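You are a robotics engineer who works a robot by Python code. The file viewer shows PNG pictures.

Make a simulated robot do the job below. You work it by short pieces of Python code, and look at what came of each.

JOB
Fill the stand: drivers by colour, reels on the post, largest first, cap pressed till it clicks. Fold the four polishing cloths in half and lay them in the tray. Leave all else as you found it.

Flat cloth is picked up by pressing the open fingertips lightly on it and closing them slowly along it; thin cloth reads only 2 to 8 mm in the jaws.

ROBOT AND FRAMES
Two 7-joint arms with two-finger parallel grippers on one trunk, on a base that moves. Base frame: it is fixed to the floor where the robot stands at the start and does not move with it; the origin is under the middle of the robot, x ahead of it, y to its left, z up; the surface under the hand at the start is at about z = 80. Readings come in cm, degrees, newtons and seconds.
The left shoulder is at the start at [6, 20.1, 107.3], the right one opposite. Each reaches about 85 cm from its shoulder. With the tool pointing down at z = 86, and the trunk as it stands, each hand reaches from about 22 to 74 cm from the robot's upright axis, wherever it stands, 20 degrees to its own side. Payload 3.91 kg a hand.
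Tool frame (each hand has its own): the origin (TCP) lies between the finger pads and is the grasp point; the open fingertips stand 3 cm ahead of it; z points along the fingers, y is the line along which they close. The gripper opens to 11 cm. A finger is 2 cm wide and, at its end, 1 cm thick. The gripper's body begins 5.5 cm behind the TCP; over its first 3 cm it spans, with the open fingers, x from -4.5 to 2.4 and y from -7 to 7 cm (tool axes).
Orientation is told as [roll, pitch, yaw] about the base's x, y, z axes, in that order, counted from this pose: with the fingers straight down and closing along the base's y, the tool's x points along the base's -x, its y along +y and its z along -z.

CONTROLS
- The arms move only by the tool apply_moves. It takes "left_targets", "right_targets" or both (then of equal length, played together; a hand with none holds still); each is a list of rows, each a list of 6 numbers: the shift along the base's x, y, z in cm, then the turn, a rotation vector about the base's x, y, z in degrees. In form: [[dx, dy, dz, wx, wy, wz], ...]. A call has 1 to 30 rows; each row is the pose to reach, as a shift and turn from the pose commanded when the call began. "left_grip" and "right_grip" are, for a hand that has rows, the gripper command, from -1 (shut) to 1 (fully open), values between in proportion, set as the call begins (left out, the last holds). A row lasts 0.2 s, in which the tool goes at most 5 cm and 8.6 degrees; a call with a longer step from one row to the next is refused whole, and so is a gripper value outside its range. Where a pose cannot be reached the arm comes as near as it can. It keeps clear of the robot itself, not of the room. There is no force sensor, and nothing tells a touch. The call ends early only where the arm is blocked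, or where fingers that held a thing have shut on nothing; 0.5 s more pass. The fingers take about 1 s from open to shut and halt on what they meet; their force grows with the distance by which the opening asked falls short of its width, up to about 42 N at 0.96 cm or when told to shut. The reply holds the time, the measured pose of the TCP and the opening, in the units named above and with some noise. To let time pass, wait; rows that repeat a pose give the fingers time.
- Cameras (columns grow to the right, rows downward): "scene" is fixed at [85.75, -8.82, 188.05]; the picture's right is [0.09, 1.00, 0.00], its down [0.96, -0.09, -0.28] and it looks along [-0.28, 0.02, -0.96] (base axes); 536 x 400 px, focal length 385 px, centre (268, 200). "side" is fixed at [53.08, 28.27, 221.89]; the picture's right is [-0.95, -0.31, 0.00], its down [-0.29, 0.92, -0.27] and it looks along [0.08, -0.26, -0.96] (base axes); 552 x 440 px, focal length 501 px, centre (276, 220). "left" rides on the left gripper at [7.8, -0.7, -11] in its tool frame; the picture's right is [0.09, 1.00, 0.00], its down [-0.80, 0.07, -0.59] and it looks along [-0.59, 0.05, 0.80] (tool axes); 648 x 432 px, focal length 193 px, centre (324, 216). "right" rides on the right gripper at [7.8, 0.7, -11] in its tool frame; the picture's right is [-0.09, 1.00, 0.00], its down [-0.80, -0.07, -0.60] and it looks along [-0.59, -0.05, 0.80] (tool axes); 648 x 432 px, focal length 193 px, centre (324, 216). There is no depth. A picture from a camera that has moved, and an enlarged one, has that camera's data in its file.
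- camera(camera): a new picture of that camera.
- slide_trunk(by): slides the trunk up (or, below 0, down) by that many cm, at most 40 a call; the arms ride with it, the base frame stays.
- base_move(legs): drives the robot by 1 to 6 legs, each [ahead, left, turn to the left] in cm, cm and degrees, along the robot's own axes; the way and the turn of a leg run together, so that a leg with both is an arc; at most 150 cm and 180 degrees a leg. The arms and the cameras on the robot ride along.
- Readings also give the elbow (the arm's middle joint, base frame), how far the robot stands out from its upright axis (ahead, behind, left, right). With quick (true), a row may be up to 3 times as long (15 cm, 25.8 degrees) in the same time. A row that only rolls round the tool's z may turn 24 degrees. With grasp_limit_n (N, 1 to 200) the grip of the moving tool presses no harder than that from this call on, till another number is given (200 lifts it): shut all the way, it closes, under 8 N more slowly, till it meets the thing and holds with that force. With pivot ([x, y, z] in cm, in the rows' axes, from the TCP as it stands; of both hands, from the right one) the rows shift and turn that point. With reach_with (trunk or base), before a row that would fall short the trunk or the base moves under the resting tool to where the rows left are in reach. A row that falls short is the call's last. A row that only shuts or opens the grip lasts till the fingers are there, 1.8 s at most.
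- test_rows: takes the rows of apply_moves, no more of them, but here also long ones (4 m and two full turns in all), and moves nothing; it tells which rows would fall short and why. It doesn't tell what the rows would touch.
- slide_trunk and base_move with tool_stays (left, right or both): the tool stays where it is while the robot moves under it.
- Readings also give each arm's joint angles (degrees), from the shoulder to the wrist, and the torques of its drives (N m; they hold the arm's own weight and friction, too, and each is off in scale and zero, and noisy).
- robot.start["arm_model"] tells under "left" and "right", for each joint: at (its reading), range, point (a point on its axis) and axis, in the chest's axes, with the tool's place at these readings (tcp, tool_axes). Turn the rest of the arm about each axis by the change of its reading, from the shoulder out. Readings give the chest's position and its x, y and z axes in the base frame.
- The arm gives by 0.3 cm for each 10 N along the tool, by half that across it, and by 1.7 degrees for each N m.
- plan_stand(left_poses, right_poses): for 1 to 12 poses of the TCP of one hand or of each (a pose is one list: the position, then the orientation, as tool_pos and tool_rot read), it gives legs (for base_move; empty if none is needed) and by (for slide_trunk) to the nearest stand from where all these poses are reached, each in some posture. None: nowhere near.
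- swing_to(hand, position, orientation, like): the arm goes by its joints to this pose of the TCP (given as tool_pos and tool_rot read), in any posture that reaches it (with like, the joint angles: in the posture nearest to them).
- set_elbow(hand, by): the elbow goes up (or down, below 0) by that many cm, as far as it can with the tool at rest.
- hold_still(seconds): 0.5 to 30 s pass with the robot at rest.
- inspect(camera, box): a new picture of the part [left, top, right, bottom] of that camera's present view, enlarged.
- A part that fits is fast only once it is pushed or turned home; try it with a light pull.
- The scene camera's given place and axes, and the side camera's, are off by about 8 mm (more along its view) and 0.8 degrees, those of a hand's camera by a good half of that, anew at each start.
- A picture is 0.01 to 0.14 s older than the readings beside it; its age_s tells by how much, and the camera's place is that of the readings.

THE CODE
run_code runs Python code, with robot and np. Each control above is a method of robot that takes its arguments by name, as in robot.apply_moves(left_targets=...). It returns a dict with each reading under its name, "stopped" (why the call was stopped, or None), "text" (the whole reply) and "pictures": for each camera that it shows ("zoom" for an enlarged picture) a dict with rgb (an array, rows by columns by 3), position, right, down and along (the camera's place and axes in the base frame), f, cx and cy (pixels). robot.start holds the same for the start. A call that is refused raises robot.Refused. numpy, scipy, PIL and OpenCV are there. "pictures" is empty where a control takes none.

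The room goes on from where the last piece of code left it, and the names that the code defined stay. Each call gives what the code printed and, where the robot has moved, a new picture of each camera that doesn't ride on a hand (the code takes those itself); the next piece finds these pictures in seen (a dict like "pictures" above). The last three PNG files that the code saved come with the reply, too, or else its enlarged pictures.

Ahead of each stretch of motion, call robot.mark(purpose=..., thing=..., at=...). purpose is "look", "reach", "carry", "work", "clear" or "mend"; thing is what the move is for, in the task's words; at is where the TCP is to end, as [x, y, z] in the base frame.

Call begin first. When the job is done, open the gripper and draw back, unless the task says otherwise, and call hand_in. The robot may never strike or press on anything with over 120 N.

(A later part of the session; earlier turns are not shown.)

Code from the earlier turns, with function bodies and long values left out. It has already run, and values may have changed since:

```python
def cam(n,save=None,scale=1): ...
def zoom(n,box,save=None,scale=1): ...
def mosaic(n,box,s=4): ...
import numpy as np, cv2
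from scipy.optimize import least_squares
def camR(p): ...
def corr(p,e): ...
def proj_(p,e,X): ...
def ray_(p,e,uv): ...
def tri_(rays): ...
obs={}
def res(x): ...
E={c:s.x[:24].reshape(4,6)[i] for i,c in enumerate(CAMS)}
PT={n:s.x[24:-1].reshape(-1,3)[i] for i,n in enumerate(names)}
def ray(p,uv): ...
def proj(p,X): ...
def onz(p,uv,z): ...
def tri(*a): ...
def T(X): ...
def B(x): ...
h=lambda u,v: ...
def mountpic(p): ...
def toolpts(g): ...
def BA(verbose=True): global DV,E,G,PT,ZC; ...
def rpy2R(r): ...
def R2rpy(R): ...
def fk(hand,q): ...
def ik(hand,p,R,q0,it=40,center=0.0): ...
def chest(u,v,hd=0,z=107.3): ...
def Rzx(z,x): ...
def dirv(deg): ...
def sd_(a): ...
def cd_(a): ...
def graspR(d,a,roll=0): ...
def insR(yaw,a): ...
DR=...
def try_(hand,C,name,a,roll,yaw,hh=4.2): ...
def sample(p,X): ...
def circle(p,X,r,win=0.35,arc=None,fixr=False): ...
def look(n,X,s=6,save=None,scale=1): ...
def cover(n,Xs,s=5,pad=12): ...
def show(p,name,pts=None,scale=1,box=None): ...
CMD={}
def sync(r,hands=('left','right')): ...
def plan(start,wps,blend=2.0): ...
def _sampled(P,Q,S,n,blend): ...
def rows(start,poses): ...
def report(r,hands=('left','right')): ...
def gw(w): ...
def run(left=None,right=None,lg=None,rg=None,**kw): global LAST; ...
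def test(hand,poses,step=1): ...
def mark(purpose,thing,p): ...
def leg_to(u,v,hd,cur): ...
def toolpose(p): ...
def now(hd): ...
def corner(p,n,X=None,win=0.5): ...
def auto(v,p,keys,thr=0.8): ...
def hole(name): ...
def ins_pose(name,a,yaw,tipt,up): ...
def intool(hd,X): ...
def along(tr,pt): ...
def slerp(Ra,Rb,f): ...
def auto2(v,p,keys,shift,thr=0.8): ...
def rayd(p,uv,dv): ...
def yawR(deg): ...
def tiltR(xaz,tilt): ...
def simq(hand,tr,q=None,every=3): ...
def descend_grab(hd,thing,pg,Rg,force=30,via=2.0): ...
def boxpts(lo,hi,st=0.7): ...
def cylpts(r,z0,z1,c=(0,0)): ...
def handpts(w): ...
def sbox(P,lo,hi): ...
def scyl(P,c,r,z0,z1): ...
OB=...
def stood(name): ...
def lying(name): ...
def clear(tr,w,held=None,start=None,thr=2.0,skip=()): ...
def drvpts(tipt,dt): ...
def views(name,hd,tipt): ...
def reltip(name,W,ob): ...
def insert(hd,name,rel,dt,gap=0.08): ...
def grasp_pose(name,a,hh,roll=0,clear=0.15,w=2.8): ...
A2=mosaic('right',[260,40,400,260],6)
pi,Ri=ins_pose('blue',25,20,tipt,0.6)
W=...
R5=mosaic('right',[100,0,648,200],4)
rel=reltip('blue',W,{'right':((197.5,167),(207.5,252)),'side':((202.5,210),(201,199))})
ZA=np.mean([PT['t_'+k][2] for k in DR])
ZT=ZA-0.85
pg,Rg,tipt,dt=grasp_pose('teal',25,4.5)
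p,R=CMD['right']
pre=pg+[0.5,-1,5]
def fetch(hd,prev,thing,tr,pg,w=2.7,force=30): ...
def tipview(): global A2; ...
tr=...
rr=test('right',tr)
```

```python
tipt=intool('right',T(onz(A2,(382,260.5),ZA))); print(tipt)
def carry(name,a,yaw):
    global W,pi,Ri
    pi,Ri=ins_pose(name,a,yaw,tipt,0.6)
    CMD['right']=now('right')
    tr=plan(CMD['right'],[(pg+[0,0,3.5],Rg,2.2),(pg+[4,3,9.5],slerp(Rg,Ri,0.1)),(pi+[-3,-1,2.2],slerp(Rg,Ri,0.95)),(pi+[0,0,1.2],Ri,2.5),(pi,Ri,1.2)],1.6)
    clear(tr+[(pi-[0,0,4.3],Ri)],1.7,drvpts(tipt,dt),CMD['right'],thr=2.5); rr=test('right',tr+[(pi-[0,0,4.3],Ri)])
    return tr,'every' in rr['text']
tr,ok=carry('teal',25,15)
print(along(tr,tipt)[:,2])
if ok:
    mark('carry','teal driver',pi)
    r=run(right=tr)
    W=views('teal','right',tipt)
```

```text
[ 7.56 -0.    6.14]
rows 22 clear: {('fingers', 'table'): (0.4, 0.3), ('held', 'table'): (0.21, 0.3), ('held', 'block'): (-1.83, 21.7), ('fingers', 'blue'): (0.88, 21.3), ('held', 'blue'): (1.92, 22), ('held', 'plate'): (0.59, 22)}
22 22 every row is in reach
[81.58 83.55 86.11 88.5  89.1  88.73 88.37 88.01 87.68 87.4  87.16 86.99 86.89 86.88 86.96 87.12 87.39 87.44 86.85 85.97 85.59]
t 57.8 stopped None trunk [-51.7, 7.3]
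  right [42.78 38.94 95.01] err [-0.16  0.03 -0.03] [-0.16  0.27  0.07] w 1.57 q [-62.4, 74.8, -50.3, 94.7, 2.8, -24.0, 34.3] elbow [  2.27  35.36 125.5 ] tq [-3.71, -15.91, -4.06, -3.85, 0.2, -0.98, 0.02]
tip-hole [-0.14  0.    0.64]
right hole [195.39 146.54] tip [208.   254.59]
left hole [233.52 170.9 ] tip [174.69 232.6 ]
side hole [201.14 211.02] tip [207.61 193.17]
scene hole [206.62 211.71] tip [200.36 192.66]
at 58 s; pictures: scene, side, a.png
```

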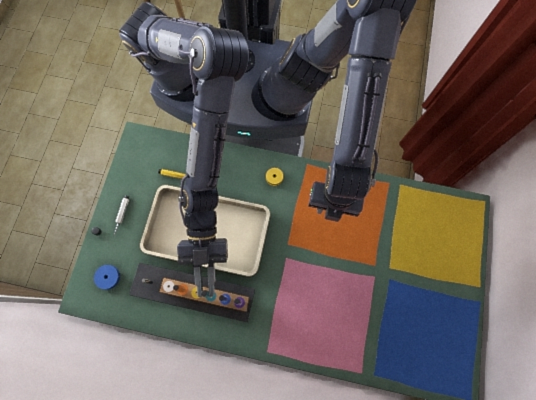

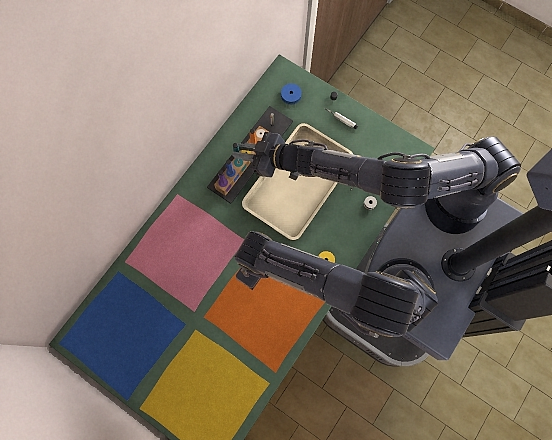

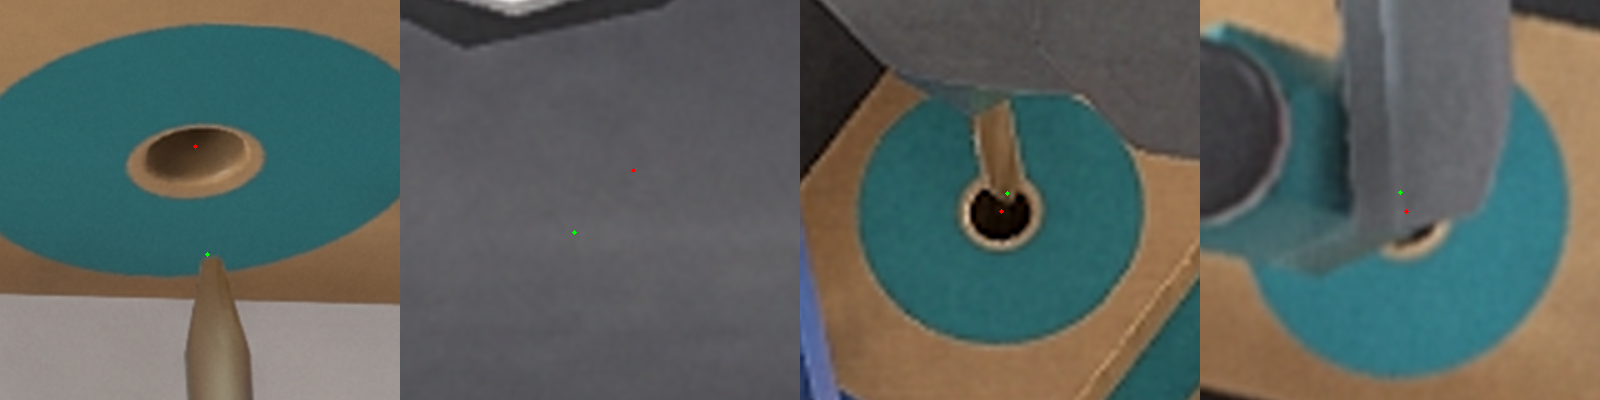

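```python
rel=reltip('teal',W,{'right':((195.5,161),(212,256)),'side':((201,212),(208,202))})
if np.linalg.norm(rel[:2])<0.25: insert('right','teal',rel,dt)
stood('teal'); del OB['yellow']
pg,Rg,tipt,dt=grasp_pose('yellow',25,5.0); print(pg,tipt)
CMD['right']=now('right'); p,R=CMD['right']
pre=pg+[0,-1,5]
tr=plan(CMD['right'],[(p-R[:,2]*2.5+[0,0,0.7],R,1.5),(p+[-6,-3,3],slerp(R,Rg,0.12)),(pre+[1,1,4],slerp(R,Rg,0.92)),(pg+[0,-0.4,3],Rg,3.5),(pg,Rg,1.5)],1.8)
clear(tr,2.6,None,CMD['right']); rr=test('right',tr)
```

```text
rel [-0.16  0.03  0.58] [np.float64(0.012), np.float64(0.012)]
t 59.4 stopped None trunk [-51.7, 7.3]
  right [43.   38.9  90.75] err [-0.   -0.   -0.09] [ 0.05  0.05 -0.04] w 1.57 q [-61.0, 81.7, -50.2, 92.9, 5.5, -27.7, 36.2] elbow [  3.33  37.03 122.  ] tq [-4.44, -15.69, -4.77, -3.73, 0.39, -0.81, 0.02]
off [ 0.08  0.01 -0.04]
[13.85 16.75 83.31] [7.93 0.   6.39]
rows 22 clear: {('fingers', 'blue'): (0.46, 0.3), ('fingers', 'teal'): (0.32, 0.3), ('fingers', 'tray'): (1.25, 21), ('fingers', 'table'): (0.21, 22)}
22 22 every row is in reach
at 59 s; pictures: scene, side, a.png
```

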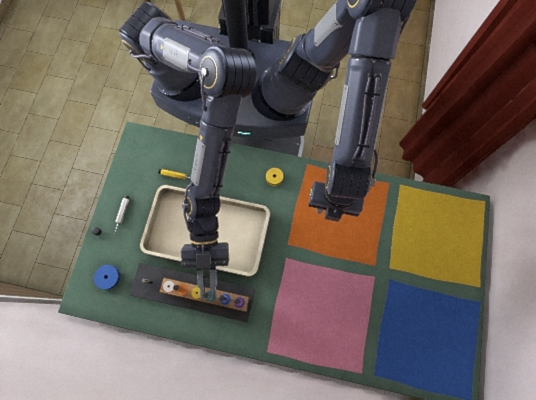

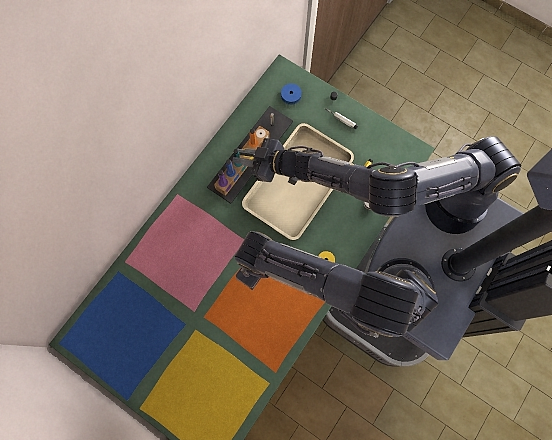

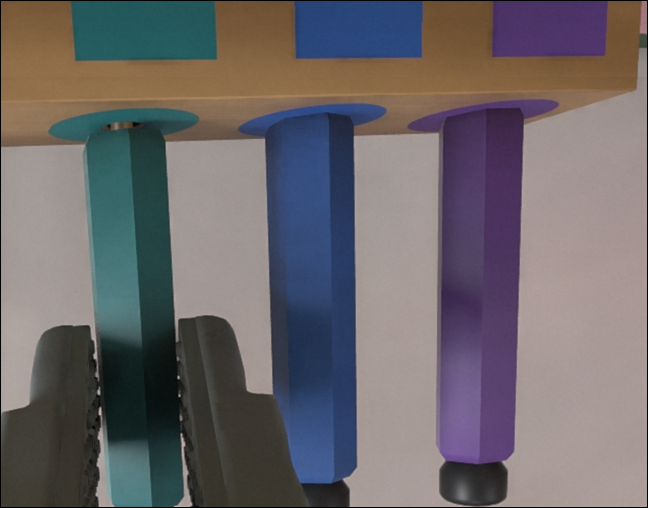

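```python
fetch('right','teal driver','yellow driver',tr,pg,2.6); tipview()
```

```text
t 60.2 stopped None trunk [-51.7, 7.3]
  right [43.03 38.88 90.77] err [-0.05 -0.04 -0.04] [-0.02  0.12 -0.02] w 2.58 q [-60.9, 81.6, -50.2, 92.9, 5.4, -27.6, 36.1] elbow [  3.45  36.97 122.  ] tq [-4.21, -15.86, -4.55, -3.31, 0.38, -0.85, 0.04]
t 64.9 stopped None trunk [-51.7, 7.3]
  right [13.72 16.73 83.3 ] err [-0.13 -0.01 -0.01] [-0.3  -0.   -0.14] w 2.58 q [-4.5, 39.4, -16.7, 130.8, 53.0, 19.1, 29.7] elbow [  8.48   3.8  132.5 ] tq [-3.39, -10.57, 0.95, -1.07, 0.14, 0.32, -0.03]
off [-0.08 -0.02  0.05]
t 66.5 stopped None trunk [-51.7, 7.3]
  right [13.72 16.7  83.27] err [-0.13 -0.05 -0.04] [-0.3   0.18 -0.06] w 1.57 q [-4.7, 39.5, -16.9, 130.6, 52.7, 19.3, 30.0] elbow [  8.54   3.91 132.5 ] tq [-3.84, -9.62, 0.71, -1.58, 0.11, 0.19, 0.0]
[[385.6  212.54]]
at 67 s; pictures: scene, side, a.png
```

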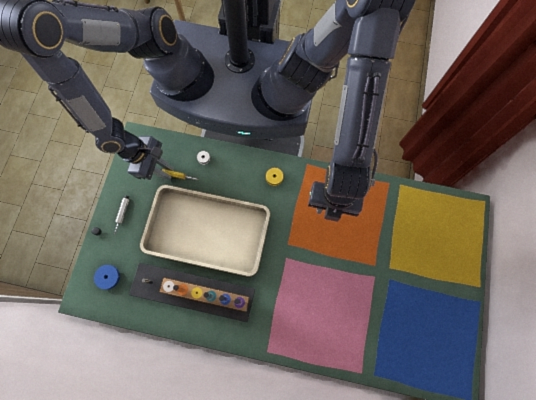

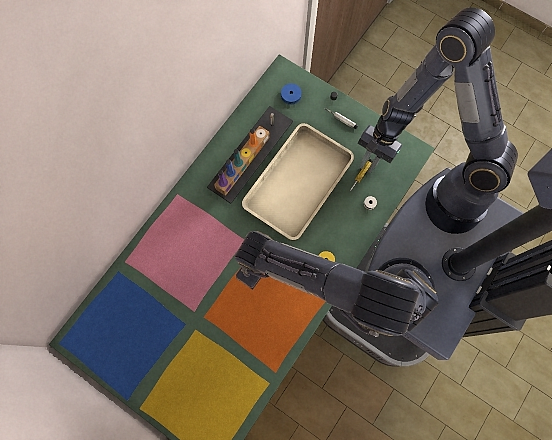

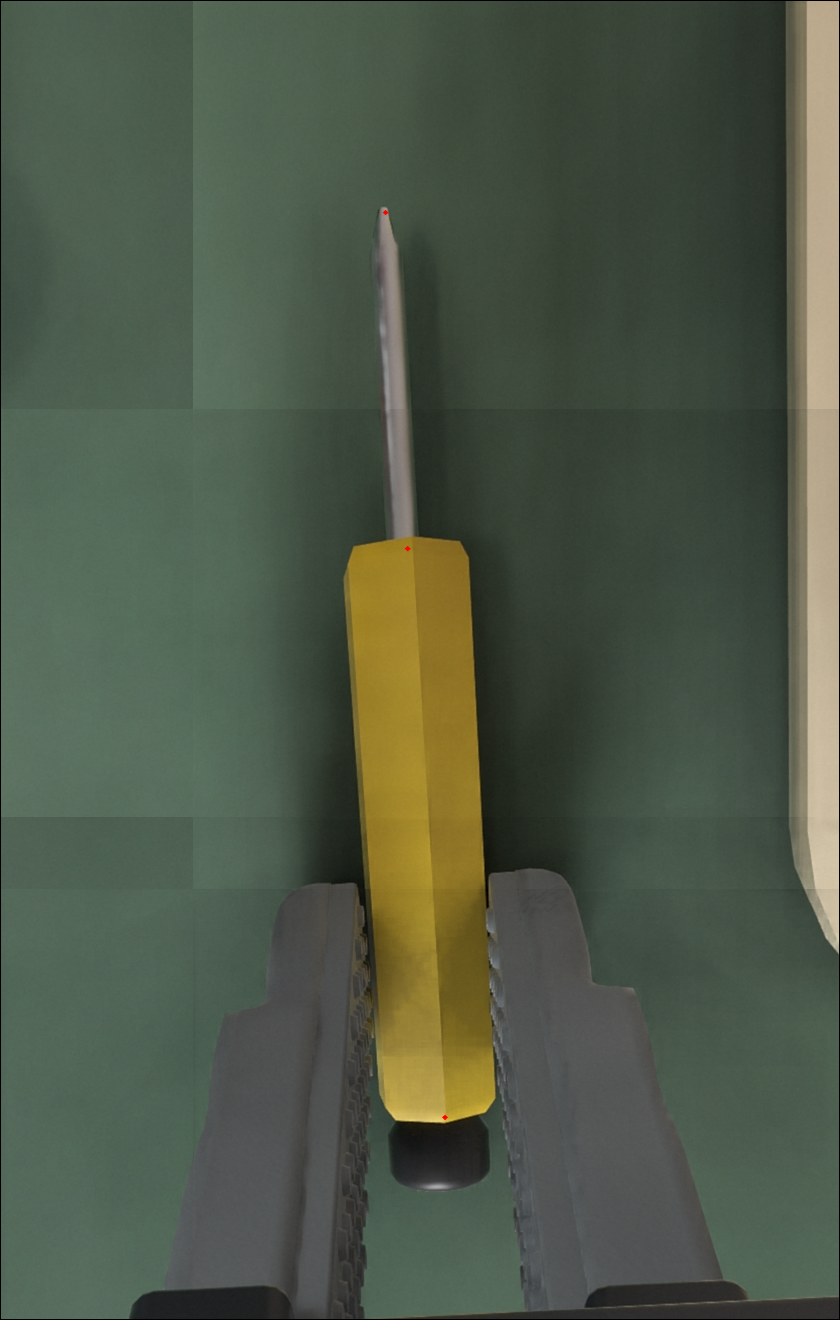

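```python
tipt=intool('right',T(onz(A2,(384,207),ZA))); print(tipt)
pi,Ri=ins_pose('yellow',25,0,tipt,0.6)
CMD['right']=now('right')
tr=plan(CMD['right'],[(pg+[0,0,3.5],Rg,2.2),(pg+[3,2,9.5],slerp(Rg,Ri,0.1)),(pi+[-4,-0.6,2.2],slerp(Rg,Ri,0.97)),(pi+[0,0,1.2],Ri,2.5),(pi,Ri,1.2)],1.6)
clear(tr+[(pi-[0,0,4.3],Ri)],1.7,drvpts(tipt,dt),CMD['right'],thr=2.5); rr=test('right',tr+[(pi-[0,0,4.3],Ri)])
if 'every' in rr['text']:
    mark('carry','yellow driver',pi)
    r=run(right=tr)
    W=views('yellow','right',tipt)
```

```text
[8.08 0.06 6.4 ]
rows 22 clear: {('fingers', 'table'): (0.44, 0.3), ('fingers', 'tray'): (1.77, 1), ('held', 'table'): (0.21, 0.3), ('fingers', 'orange'): (0.74, 22), ('held', 'block'): (-1.85, 22), ('held', 'orange'): (1.89, 19.7), ('fingers', 'teal'): (0.82, 22), ('held', 'teal'): (1.91, 22), ('held', 'plate'): (0.59, 22)}
22 22 every row is in reach
t 71.4 stopped None trunk [-51.7, 7.3]
  right [42.83 35.79 95.49] err [-0.    0.13 -0.13] [-0.09  0.4   0.07] w 1.57 q [-71.5, 86.2, -64.6, 93.9, 4.4, -11.0, 56.2] elbow [ -2.11  40.51 120.5 ] tq [-3.77, -15.81, -6.33, -2.89, 0.2, -0.58, 0.04]
tip-hole [-0.    0.13  0.53]
right hole [187.   151.68] tip [216.   249.56]
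left hole [217.15 172.55] tip [188.22 235.04]
side hole [206.91 206.43] tip [195.97 195.13]
scene hole [201.51 199.95] tip [205.87 200.22]
at 71 s; pictures: scene, side, a.png
```

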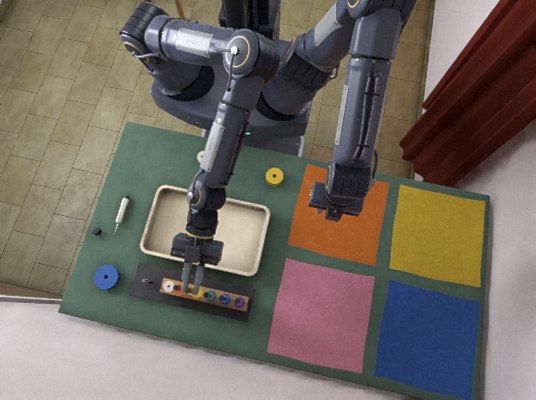

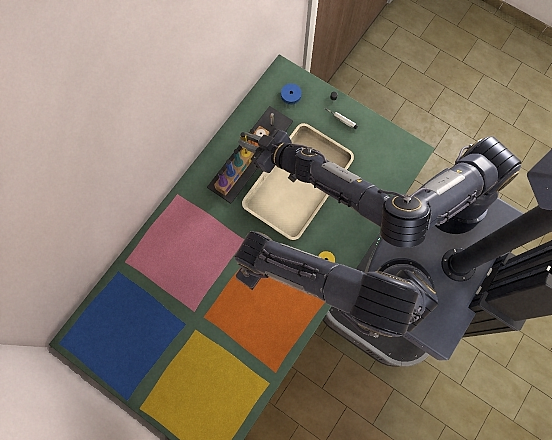

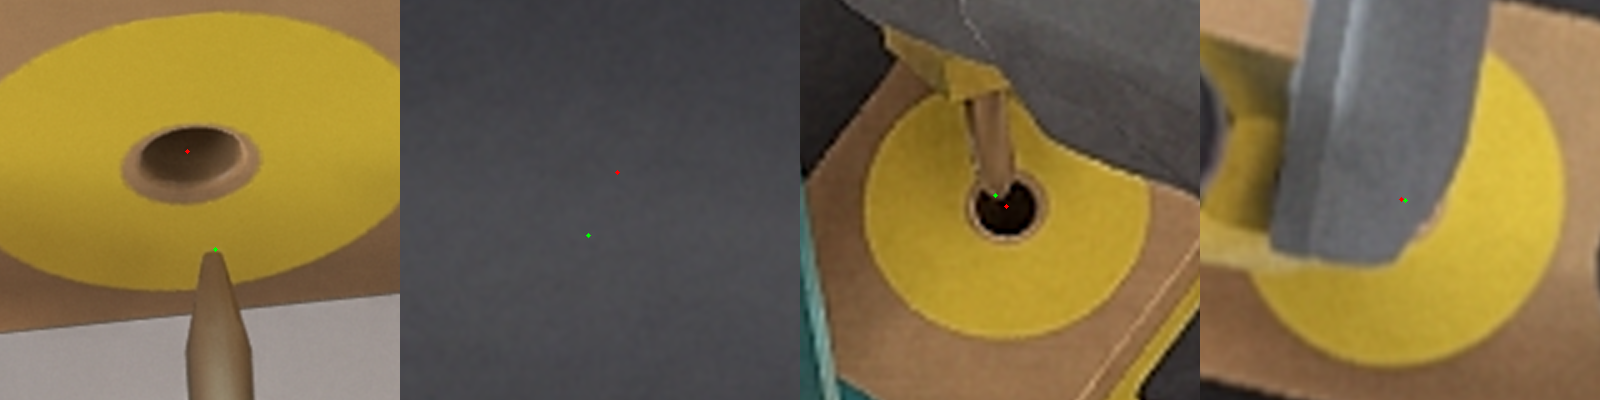

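```python
rel=reltip('yellow',W,{'right':((191.5,164.5),(213,251)),'side':((207,206.5),(198,198))})
if np.linalg.norm(rel[:2])<0.25: insert('right','yellow',rel,dt)
stood('yellow'); del OB['white']
pg,Rg,tipt,dt=grasp_pose('white',25,4.8); print(pg,tipt)
CMD['right']=now('right'); p,R=CMD['right']
pre=pg+[-1,0,5]
Rm=tiltR(270,-10)
tr=plan(CMD['right'],[(p-R[:,2]*2.8+[0,0,0.5],R,1.5),(np.array([33,20,95.]),Rm),(pre+[0,0.5,2],slerp(Rm,Rg,0.95)),(pg+[-0.4,0,3],Rg,3.5),(pg,Rg,1.5)],1.8)
clear(tr,2.4,None,CMD['right']); simq('right',tr); rr=test('right',tr[-30:])
```

```text
rel [-0.01  0.11  0.46] [np.float64(0.016), np.float64(0.016)]
t 72.9 stopped None trunk [-51.7, 7.3]
  right [42.85 35.61 91.35] err [-0.06 -0.09 -0.08] [ 0.07  0.08 -0.12] w 1.57 q [-70.5, 92.7, -64.3, 92.9, 8.5, -13.8, 57.6] elbow [ -1.51  41.63 116.8 ] tq [-4.11, -15.83, -6.71, -2.37, 0.32, -0.52, 0.04]
off [ 0.01 -0.07  0.  ]
[25.42  7.97 83.31] [ 7.75 -0.    6.31]
rows 31 clear: {('fingers', 'orange'): (0.49, 0.3), ('fingers', 'teal'): (0.61, 0.3), ('fingers', 'yellow'): (0.16, 1), ('fingers', 'table'): (0.21, 31)}
0 [43. 36. 92.] [-70.  92. -64.  93.   8. -14.  57.] 0.0 [ -2.  42. 117.]
3 [40. 34. 93.] [-70.  82. -60. 101.  -3. -20.  52.] 0.0 [ -2.  39. 123.]
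6 [38. 31. 94.] [-55.  61. -49. 106. -40. -22.  43.] 0.0 [  4.  29. 131.]
9 [36. 27. 94.] [ -39.   47.  -35.  103. -110.  -18.   77.] 0.0 [  6.  18. 134.]
12 [35. 23. 95.] [ -41.   50.  -48.   95. -134.  -43.   80.] 0.0 [  6.  20. 134.]
15 [33. 20. 95.] [ -40.   52.  -50.   89. -148.  -56.   71.] 0.0 [  7.  20. 133.]
18 [30. 17. 94.] [ -41.   47.  -49.   99. -156.  -44.   51.] 0.0 [  5.  19. 135.]
21 [28. 13. 92.] [ -41.   42.  -47.  110. -163.  -29.   30.] 0.0 [  4.  17. 136.]
24 [26. 10. 91.] [ -37.   37.  -44.  120. -163.  -13.    2.] 0.0 [  3.  13. 137.]
27 [25.  8. 87.] [ -14.   36.  -26.  126. -163.    5.  -25.] 0.0 [  6.   7. 135.]
30 [25.  8. 83.] [  -5.   41.  -18.  124. -163.   12.  -29.] 0.0 [  9.   5. 132.]
30 30 every row is in reach
at 73 s; pictures: scene, side, a.png
```

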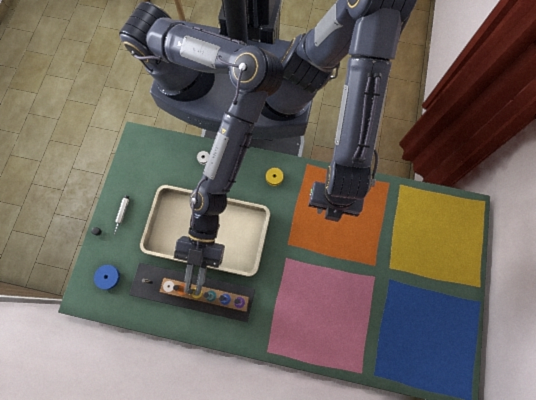

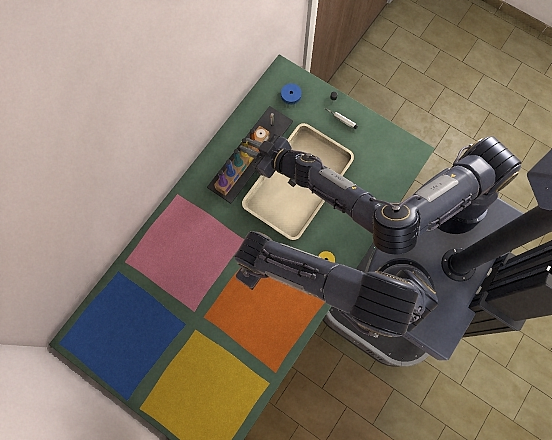

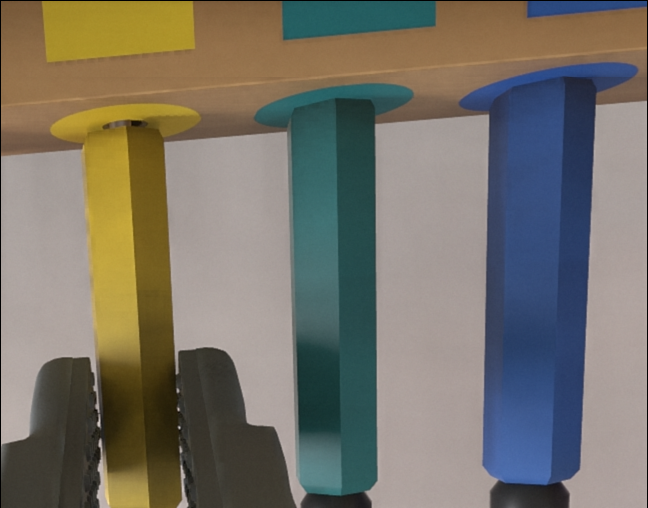

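```python
for Rm,pm in ((tiltR(255,-5),[33,20,96.]),(tiltR(245,-10),[33,19,96.]),(tiltR(265,5),[32,18,95.])):
    tr=plan(CMD['right'],[(p-R[:,2]*3+[0,0,0.5],R,1.7),(p+[-6,-2,3],slerp(R,Rm,0.2),4.5,8.4),(np.array(pm),Rm,4.5,8.4),(pg+[-0.6,0,4.5],Rg,4.5,8.4),(pg,Rg,2)],1.5)
    clear(tr,2.4,None,CMD['right']); simq('right',tr)
```

```text
rows 30 clear: {('fingers', 'orange'): (0.53, 0.3), ('fingers', 'teal'): (0.64, 0.3), ('fingers', 'yellow'): (0.16, 0.3), ('fingers', 'table'): (0.21, 30)}
0 [42. 36. 92.] [-70.  92. -64.  93.   8. -14.  57.] 0.0 [ -2.  42. 117.]
3 [38. 34. 94.] [-71.  78. -59. 104.  -7. -18.  51.] 0.0 [ -2.  38. 125.]
6 [36. 30. 95.] [-51.  52. -39. 107. -44.  -8.  40.] 0.0 [  3.  24. 134.]
9 [35. 26. 95.] [ -4.  40.  16. 100. -50.  28.   1.] 0.0 [  9.   4. 132.]
12 [33. 21. 96.] [  6.  43.  28.  90. -41.  55. -31.] 0.0 [ 10.   1. 130.]
15 [32. 18. 95.] [  9.  43.  29.  94. -47.  59. -50.] 0.0 [  9.  -1. 130.]
18 [30. 15. 93.] [ 13.  40.  30. 103. -58.  52. -66.] 0.0 [  8.  -2. 130.]
21 [28. 13. 91.] [ 17.  37.  29. 113. -71.  43. -80.] 0.0 [  6.  -3. 131.]
24 [26. 10. 89.] [ 22.  34.  26. 122. -89.  33. -91.] 0.0 [  4.  -5. 131.]
27 [25.  8. 86.] [  28.   37.   23.  125. -112.   27.  -90.] 0.0 [  5.  -7. 129.]
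29 [25.  8. 83.] [  29.   42.   23.  124. -120.   29.  -85.] 0.0 [  7.  -8. 127.]
rows 30 clear: {('fingers', 'orange'): (0.53, 0.3), ('fingers', 'teal'): (0.64, 0.3), ('fingers', 'yellow'): (0.16, 0.3), ('fingers', 'table'): (0.21, 30)}
0 [42. 36. 92.] [-70.  92. -64.  93.   8. -14.  57.] 0.0 [ -2.  42. 117.]
3 [38. 34. 94.] [-71.  77. -58. 104.  -7. -18.  51.] 0.0 [ -2.  38. 125.]
6 [36. 29. 95.] [-47.  49. -36. 107. -47.  -7.  40.] 0.0 [  4.  21. 135.]
9 [34. 24. 95.] [  3.  39.  21. 100. -47.  32.  -3.] 0.0 [  8.   2. 132.]
12 [33. 19. 96.] [ 12.  42.  31.  92. -40.  56. -33.] 0.0 [  9.  -1. 129.]
15 [31. 16. 94.] [ 15.  41.  32.  98. -49.  54. -50.] 0.0 [  8.  -3. 130.]
18 [29. 14. 92.] [ 18.  39.  32. 106. -60.  49. -66.] 0.0 [  7.  -4. 130.]
21 [28. 12. 91.] [ 21.  36.  31. 114. -73.  41. -80.] 0.0 [  5.  -5. 131.]
24 [26.  9. 89.] [ 25.  34.  28. 122. -90.  33. -91.] 0.0 [  4.  -6. 131.]
27 [25.  8. 86.] [  29.   38.   25.  125. -112.   28.  -91.] 0.0 [  5.  -7. 129.]
29 [25.  8. 83.] [  31.   43.   25.  124. -119.   30.  -87.] 0.0 [  6.  -8. 127.]
rows 30 clear: {('fingers', 'orange'): (0.53, 0.3), ('fingers', 'teal'): (0.64, 0.3), ('fingers', 'yellow'): (0.16, 0.3), ('fingers', 'table'): (0.21, 30)}
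0 [42. 36. 92.] [-70.  92. -64.  93.   8. -14.  57.] 0.0 [ -2.  42. 117.]
3 [38. 35. 94.] [-71.  79. -59. 103.  -6. -17.  51.] 0.0 [ -2.  39. 124.]
6 [36. 31. 95.] [-55.  54. -42. 106. -40.  -8.  38.] 0.0 [  3.  26. 134.]
9 [35. 26. 95.] [-13.  40.   6. 102. -51.  25.   5.] 0.0 [  8.   7. 133.]
12 [33. 22. 95.] [ -1.  42.  19.  94. -43.  49. -29.] 0.0 [  9.   3. 131.]
15 [32. 17. 95.] [  1.  43.  20.  91. -45.  63. -49.] 0.0 [ 10.   3. 130.]
18 [30. 15. 93.] [  5.  39.  21. 102. -56.  54. -64.] 0.0 [  8.   1. 131.]
21 [28. 12. 91.] [  9.  36.  20. 113. -70.  43. -78.] 0.0 [  6.  -1. 132.]
24 [26. 10. 89.] [ 15.  33.  17. 122. -89.  30. -89.] 0.0 [  5.  -3. 132.]
27 [25.  8. 86.] [  21.   36.   15.  125. -114.   23.  -86.] 0.0 [  5.  -5. 131.]
29 [25.  8. 83.] [  24.   41.   16.  124. -122.   26.  -81.] 0.0 [  7.  -6. 128.]
at 73 s; pictures: none, as the robot has not moved
```

```python
Rm,pm=tiltR(245,-10),[33,19,96.]
tr=plan(CMD['right'],[(p-R[:,2]*3+[0,0,0.5],R,1.7),(p+[-6,-2,3],slerp(R,Rm,0.2),4.5,8.4),(np.array(pm),Rm,4.5,8.4),(pg+[-0.6,0,4.5],Rg,4.5,8.4),(pg,Rg,2)],1.5)
rr=test('right',tr)
if 'every' in rr['text']:
    fetch('right','yellow driver','white driver',tr,pg,2.5); tipview()
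```

```text
30 30 every row is in reach
t 73.9 stopped None trunk [-51.7, 7.3]
  right [42.87 35.61 91.42] err [-0.04 -0.01 -0.01] [-0.03  0.08 -0.03] w 2.46 q [-70.4, 92.5, -64.3, 92.9, 8.4, -13.7, 57.5] elbow [ -1.51  41.63 116.9 ] tq [-3.5, -15.66, -6.3, -2.01, 0.24, -0.59, 0.05]
t 81.1 stopped None trunk [-51.7, 7.3]
  right [25.42  7.94 83.32] err [ 0.   -0.03  0.01] [-0.19  0.3  -0.08] w 2.46 q [28.0, 41.6, 21.8, 124.8, -120.1, 29.1, -84.1] elbow [  6.84  -7.35 127.5 ] tq [-4.15, -11.79, 2.71, -1.71, -0.12, 0.11, 0.01]
off [ 0.06 -0.02  0.07]
t 82.3 stopped None trunk [-51.7, 7.3]
  right [25.37  7.94 83.25] err [-0.05 -0.03 -0.06] [-0.18  0.2  -0.08] w 1.57 q [28.1, 41.7, 21.8, 124.8, -120.5, 29.3, -83.8] elbow [  6.87  -7.45 127.4 ] tq [-4.12, -12.13, 2.75, -1.66, -0.14, -0.11, -0.01]
[[378.71 240.56]]
at 82 s; pictures: scene, side, a.png
```

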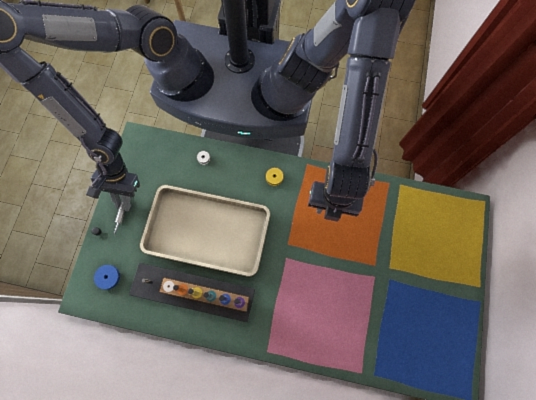

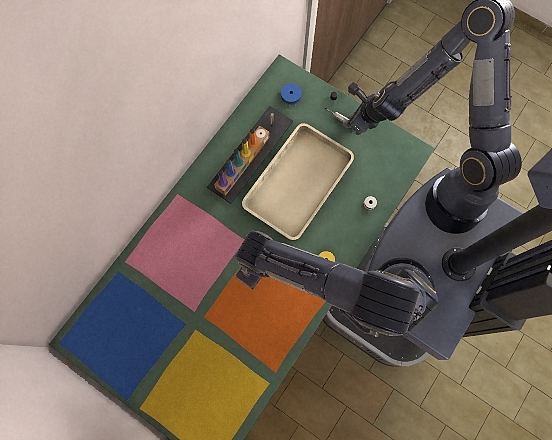

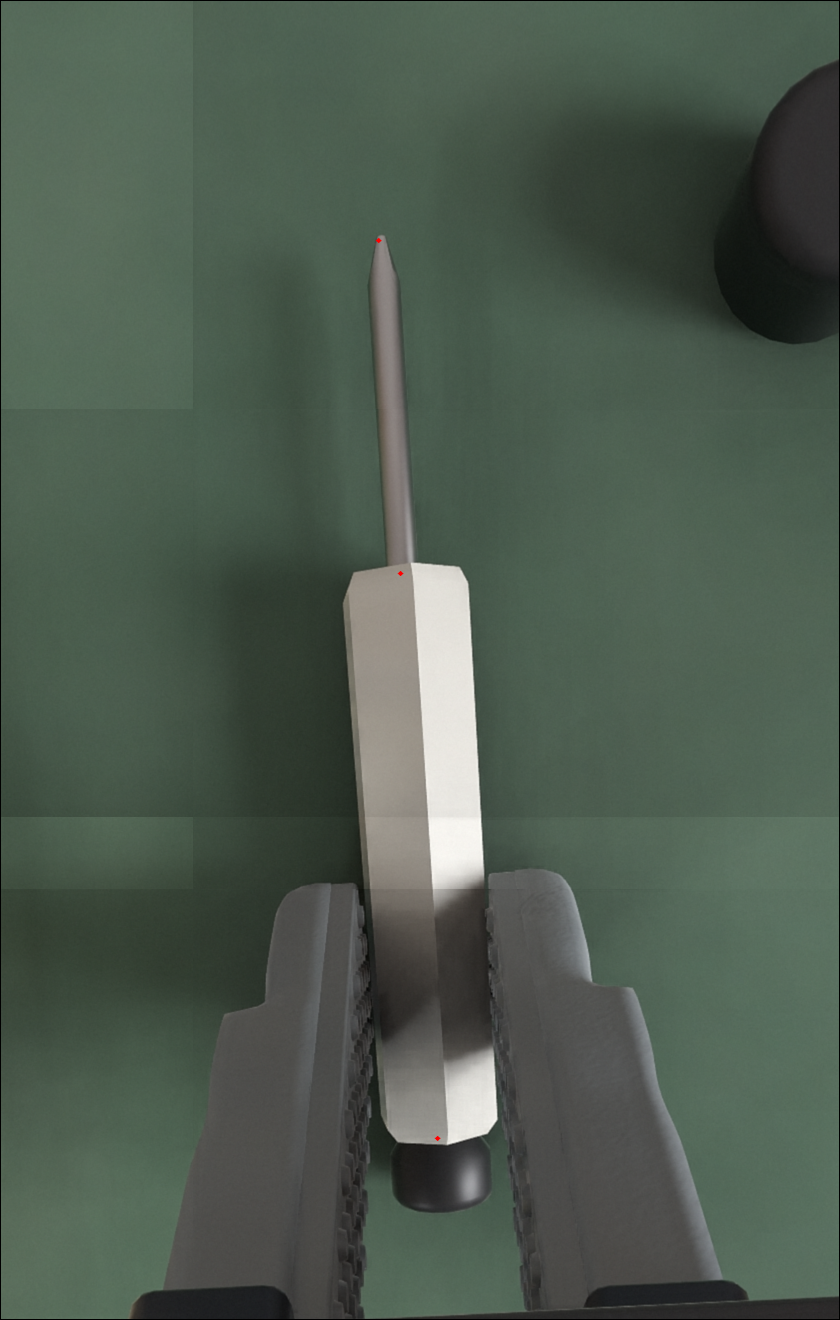

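```python
C1=cover('right',[PT['cap']+[0,0,0.5],PT['cap']-[0,0,2]],6,35); show(C1,'b.png',[PT['cap']],1.5)
tipt=intool('right',T(onz(A2,(382,235),ZA))); print(tipt)
pi,Ri=ins_pose('white',25,55,tipt,0.6)
CMD['right']=now('right')
tr=plan(CMD['right'],[(pg+[0,0,3.5],Rg,2.2),(pg+[2,2,10],slerp(Rg,Ri,0.12)),(pi+[-3,-1.2,2.7],slerp(Rg,Ri,0.95)),(pi+[0,0,1.2],Ri,2.5),(pi,Ri,1.2)],1.6)
clear(tr+[(pi-[0,0,4.3],Ri)],1.7,drvpts(tipt,dt),CMD['right'],thr=2.5); rr=test('right',tr+[(pi-[0,0,4.3],Ri)])
```

```text
[7.81 0.02 6.29]
rows 24 clear: {('fingers', 'table'): (0.41, 0.3), ('held', 'table'): (0.19, 0.3), ('held', 'block'): (-1.83, 24), ('held', 'orange'): (1.9, 24), ('fingers', 'orange'): (1.45, 24), ('held', 'plate'): (0.59, 24)}
24 24 every row is in reach
at 82 s; pictures: scene, side, b.png
```

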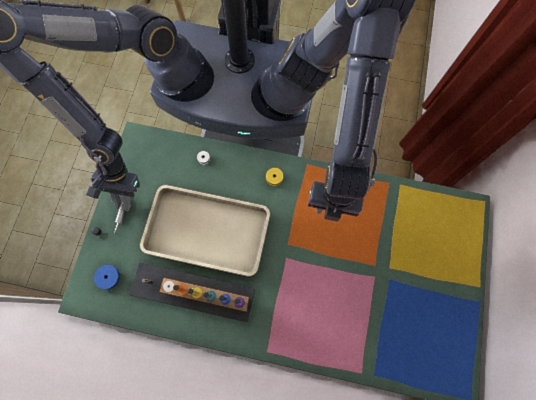

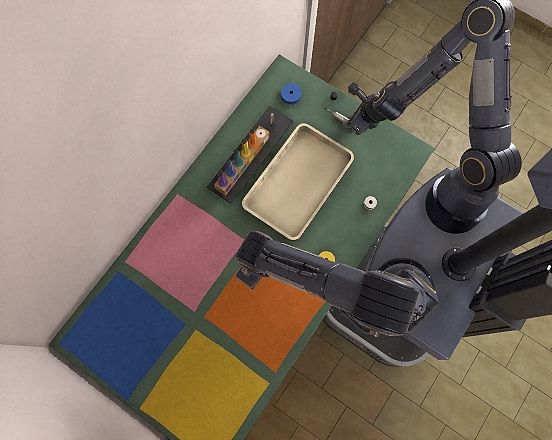

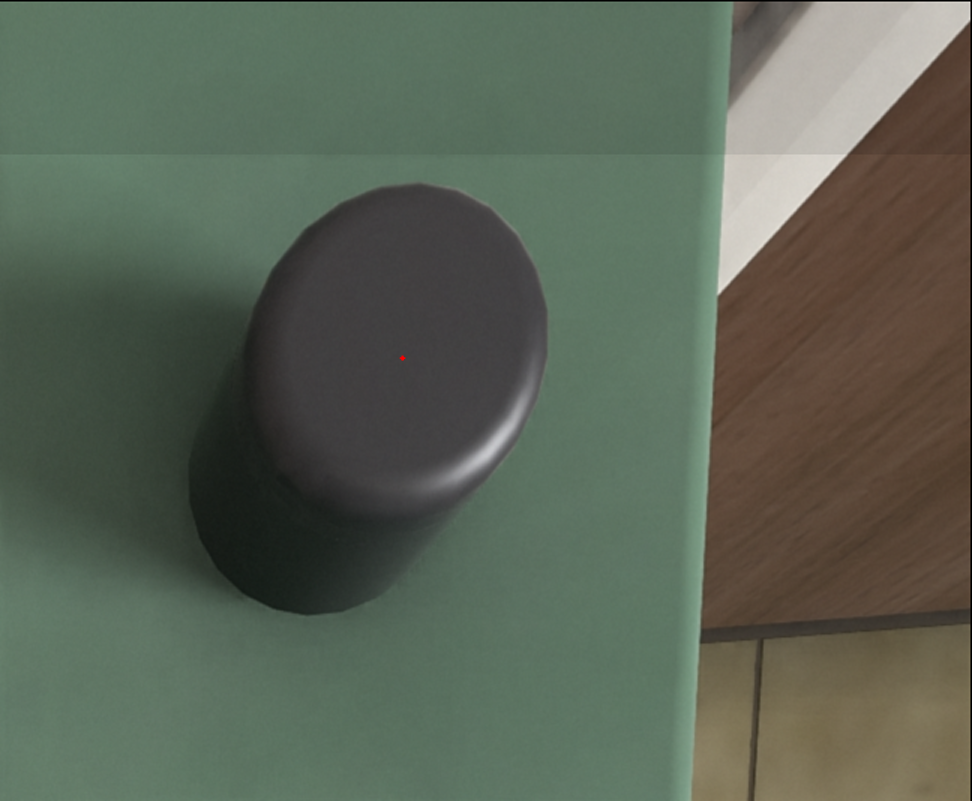

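```python
def fitc(p,uvs,z):
    P=np.array([T(onz(p,uv,z))[:2] for uv in uvs]); s=least_squares(lambda c:np.linalg.norm(P-c[:2],axis=1)-c[2],[*P.mean(0),1]); return s.x,np.abs(s.fun).max()
print('cap foot',fitc(C1,np.array([(190,465),(192,510),(207,552),(235,587),(270,607),(310,615),(350,609),(385,590)])/1.5,ZT))
for z in (81.6,81.8,82,82.2): print(z,fitc(C1,np.array([(258,297),(290,243),(340,203),(410,184),(470,195),(515,232),(545,295),(544,370),(520,432)])/1.5,z))
mark('carry','white driver',pi)
r=run(right=tr)
W=views('white','right',tipt)
R6=mosaic('right',[180,0,520,260],4); show(R6,'b.png',[PT['post'],PT['h0']])
```

```text
cap foot (array([35.01,  2.89,  1.08]), np.float64(0.005909181056260815))
81.6 (array([35.1 ,  2.84,  1.1 ]), np.float64(0.010903703050104685))
81.8 (array([35.  ,  2.91,  1.08]), np.float64(0.010755106906309875))
82 (array([34.91,  2.98,  1.07]), np.float64(0.010606510759729293))
82.2 (array([34.82,  3.04,  1.05]), np.float64(0.010457914618437147))
t 87.3 stopped None trunk [-51.7, 7.3]
  right [43.8  26.18 95.25] err [-0.07  0.04 -0.08] [-0.09  0.22 -0.08] w 1.57 q [32.3, 62.8, 48.6, 90.1, 2.1, 9.7, -79.5] elbow [ 12.52  -9.19 116.3 ] tq [-5.15, -15.37, 6.48, -2.15, 0.15, -0.14, -0.03]
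tip-hole [-0.02  0.03  0.57]
right hole [195.13 146.68] tip [208.   253.57]
left hole [237.02 170.46] tip [172.17 234.06]
side hole [200.91 212.22] tip [199.66 190.3 ]
scene hole [206.62 207.57] tip [194.24 201.22]
at 87 s; pictures: scene, side, a.png, b.png
```

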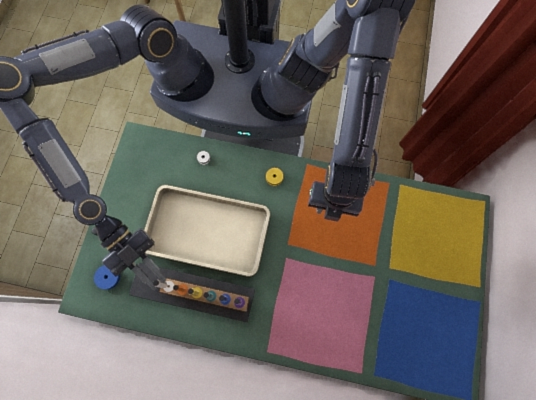

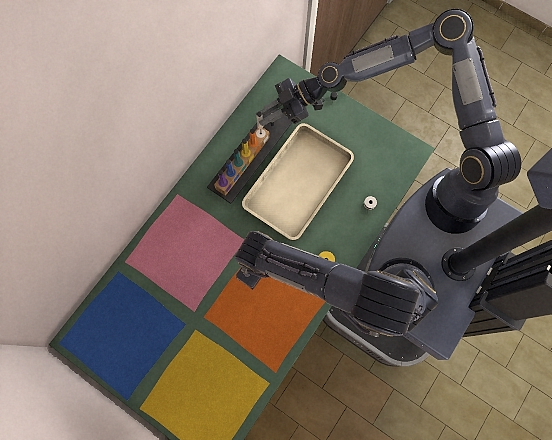

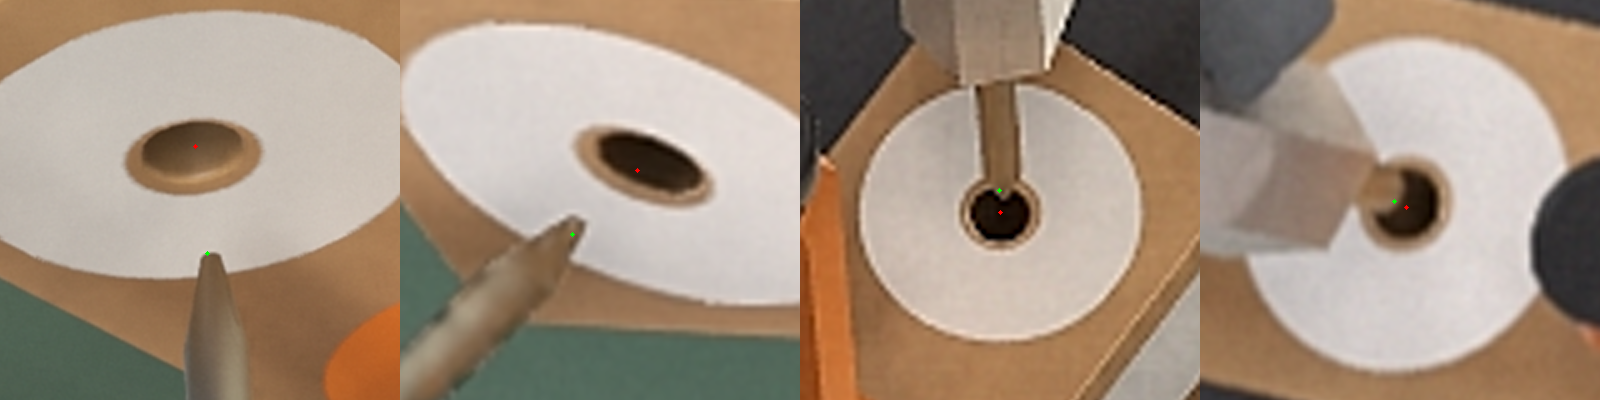

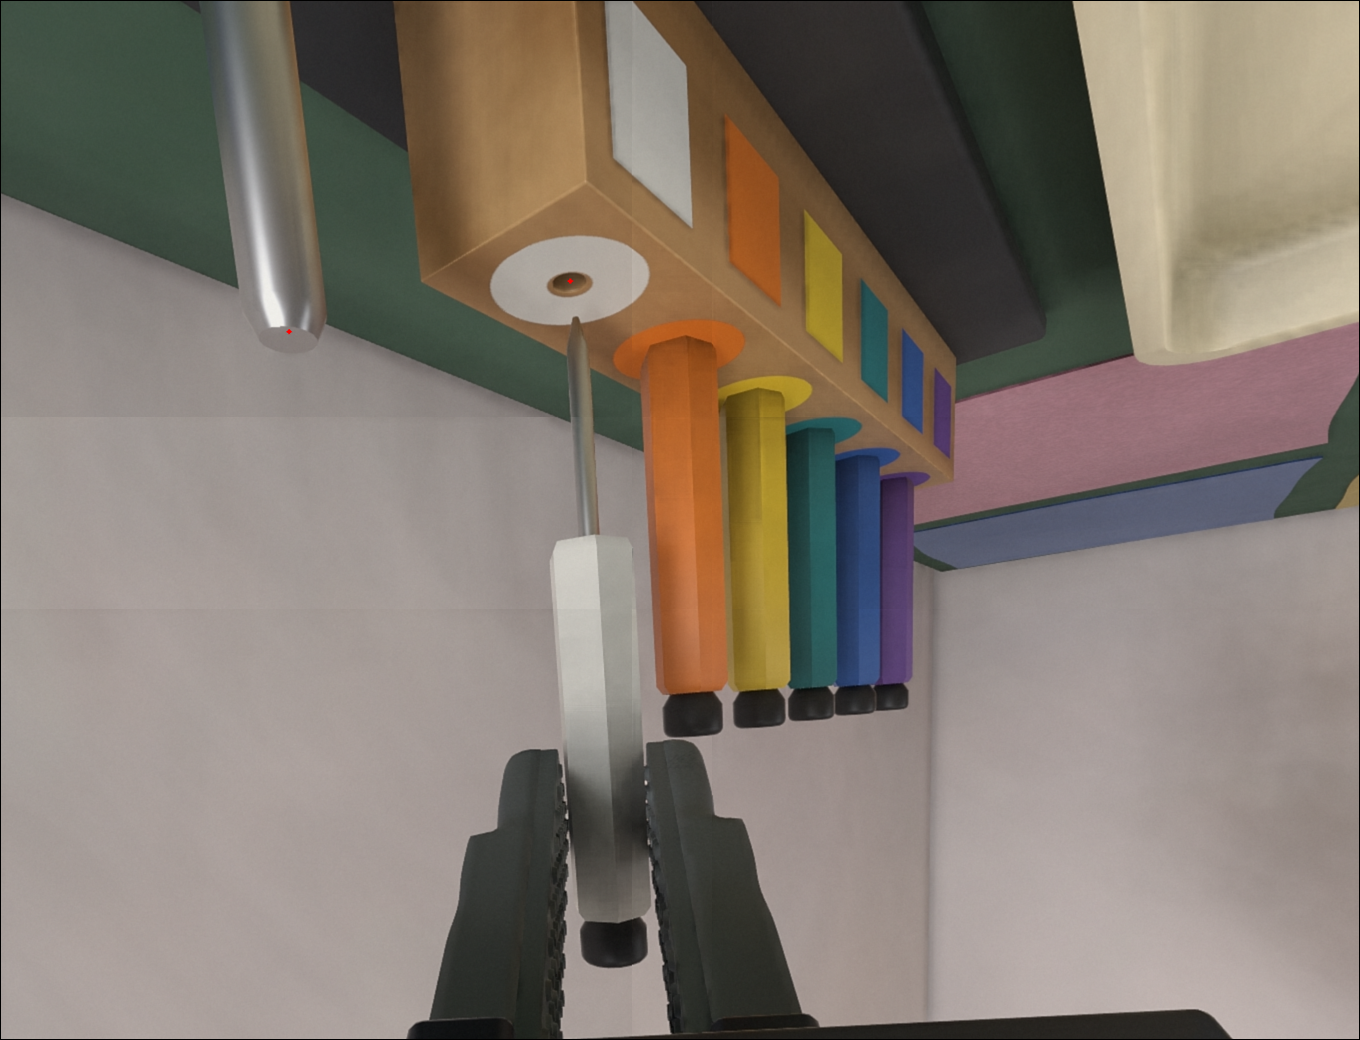

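```python
rel=reltip('white',W,{'right':((193.5,157),(210.5,253)),'side':((201,212.5),(202,198)),'left':((243.5,166),(180,221))})
auto('R6',R6,['h0']); obs['R6'].update(post=(289.5,338.5))
if np.linalg.norm(rel[:2])<0.25: insert('right','white',rel,dt)
BA(False); print(ZC,T(PT['post']),T(PT['h0']),[T(PT[k]) for k in('rb','ry','rw')],DV['R6'])
stood('white')
POST=T(PT['post'])
def reel_pose(c,R,clear=0.2):
    "c: reel's top centre; the pads' centre line crosses the reel's axis at mid height"
    m=np.r_[c[:2],(c[2]+ZT)/2]
    low=min((R@np.array([sx,0,3]))[2] for sx in(-1,1))
    k=(ZT+clear-low-m[2])/-R[2,2]; p=m-k*R[:,2]
    return p,R.T@(c-p)
Rr=tiltR(270,-10)
pg,ct=reel_pose(T(PT['rb']),Rr); print(pg,ct)
CMD['right']=now('right'); p,R=CMD['right']
ob=OB.pop('rb')
tr=plan(CMD['right'],[(p-R[:,2]*3+[0,0,0.7],R,1.7),(p+[-1,-7,3.5],slerp(R,Rr,0.4)),(pg+[0,0,6],Rr),(pg,Rr,2)],1.6)
clear(tr[:3],2.6,None,CMD['right']);clear(tr[2:],8,None); rr=test('right',tr)
def discpts(ct,R,r,h_):
    return np.array([ct+R.T@np.array([rr_*np.cos(t),rr_*np.sin(t),-z]) for t in np.arange(0,6.28,0.2) for z in(0,h_) for rr_ in(r,r*.7,r*.4)])
pe=np.r_[POST[:2],82.4]-Rr@ct
clear([(pe,Rr)],7.4,discpts(ct,Rr,3.2,1.7),(pe+[0,0,8],Rr))
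```

```text
rel [-0.06  0.04  0.52] [np.float64(0.013), np.float64(0.022), np.float64(0.016)]
h0 [0.08 0.09] 0.99; 
t 88.8 stopped None trunk [-51.7, 7.3]
  right [43.86 26.09 91.09] err [-0.08 -0.05 -0.02] [ 0.03  0.04 -0.02] w 1.57 q [34.2, 69.1, 49.0, 88.8, -0.6, 8.2, -82.8] elbow [ 13.17  -9.61 112.5 ] tq [-5.62, -15.94, 6.64, -1.31, 0.18, -0.16, 0.04]
off [ 0.   -0.04  0.02]
80.04546247294823 [45.23 22.12 87.67] [45.23 28.12 85.  ] [array([46.43,  9.98, 81.78]), array([ 8.16, 48.47, 81.74]), array([ 6.87, 26.5 , 81.72])] [ 0.01 -0.03 -0.02  0.02  0.    0.  ]
[46.43  9.55 83.34] [-0.15  0.    1.61]
rows 3 clear: {('fingers', 'orange'): (1.54, 0.3), ('fingers', 'white'): (0.26, 1.3)}
rows 13 clear: {('fingers', 'table'): (0.26, 12)}
15 15 every row is in reach
rows 1 clear: {('held', 'block'): (0.88, 1), ('held', 'post'): (0.72, 0.3), ('held', 'white'): (1.85, 0.7), ('body', 'white'): (1.9, 1), ('fingers', 'table'): (0.87, 1), ('fingers', 'tray'): (1.73, 1), ('fingers', 'plate'): (0.13, 1), ('body', 'post'): (1.76, 1), ('held', 'table'): (0.74, 1), ('held', 'plate'): (0.0, 1)}
at 89 s; pictures: scene, side, a.png
```

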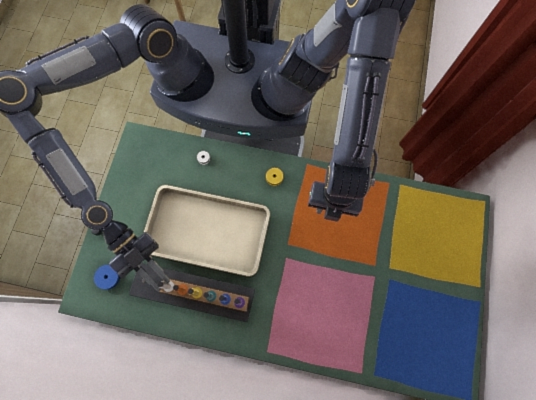

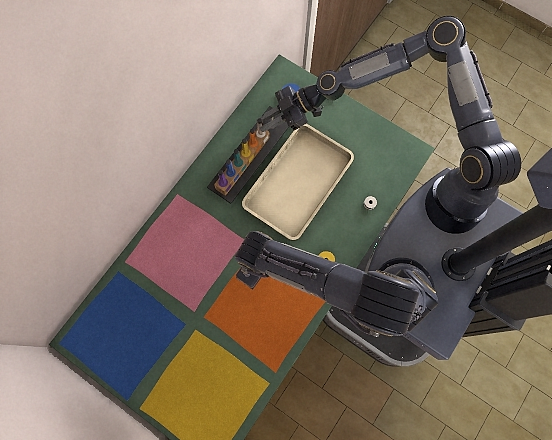

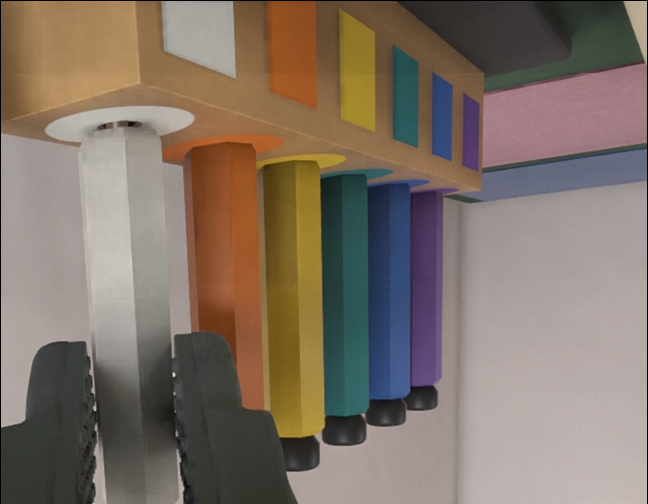

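```python
clear(tr,8,None,CMD['right'])
mark('clear','white driver',p)
run(right=[CMD['right']],rg=2.8)
mark('reach','blue reel',pg)
r=run(right=tr,rg=8.0)
p,R=now('right'); print('off',p-pg)
A1=mosaic('right',[200,100,450,270],4); X,rr_,q=circle(A1,PT['rb'],0.58,0.2); print(T(X),rr_,q)
if not r['stopped'] and np.linalg.norm(p-pg)<0.3:
    run(right=[CMD['right']],rg=0,grasp_limit_n=15)
A2=mosaic('right',[200,100,450,270],4); X,rr_,q=circle(A2,PT['rb'],0.58,0.2); print(T(X),rr_,q); X2,rr_,q=circle(A2,PT['rb'],3.2,0.2); print(T(X2),rr_,q)
show(A2,'a.png',[X,X2])
```

```text
rows 15 clear: {('fingers', 'table'): (0.26, 15)}
t 89.6 stopped None trunk [-51.7, 7.3]
  right [43.87 26.06 91.12] err [-0.07 -0.05 -0.02] [ 0.03  0.07 -0.11] w 2.78 q [34.2, 69.0, 49.0, 88.8, -0.5, 8.3, -82.7] elbow [ 13.17  -9.61 112.6 ] tq [-5.33, -15.65, 6.41, -1.23, 0.2, -0.16, 0.02]
t 93.1 stopped None trunk [-51.7, 7.3]
  right [46.37  9.52 83.3 ] err [-0.06 -0.03 -0.04] [ 0.    0.1  -0.13] w 7.97 q [11.8, 69.3, 15.3, 48.0, -27.0, 64.8, -84.5] elbow [ 17.99   1.04 116.3 ] tq [-6.99, -18.57, 2.68, -4.69, 0.25, 0.04, -0.01]
off [ 0.01 -0.03  0.  ]
[46.48 10.05 81.78] 0.6091581830487979 0.9333333333333333
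t 94.9 stopped None trunk [-51.7, 7.3]
  right [46.38  9.59 83.34] err [-0.05  0.03 -0.  ] [ 0.1  -0.   -0.15] w 6.18 q [11.8, 69.3, 15.3, 48.0, -27.0, 64.7, -84.5] elbow [ 17.99   1.04 116.3 ] tq [-6.42, -19.05, 2.6, -5.06, 0.2, 0.04, 0.0]
[46.45 10.04 81.78] 0.6093693455504581 0.9666666666666667
[46.45  9.97 81.78] 3.2545645998782784 0.7
at 95 s; pictures: scene, side, a.png
```

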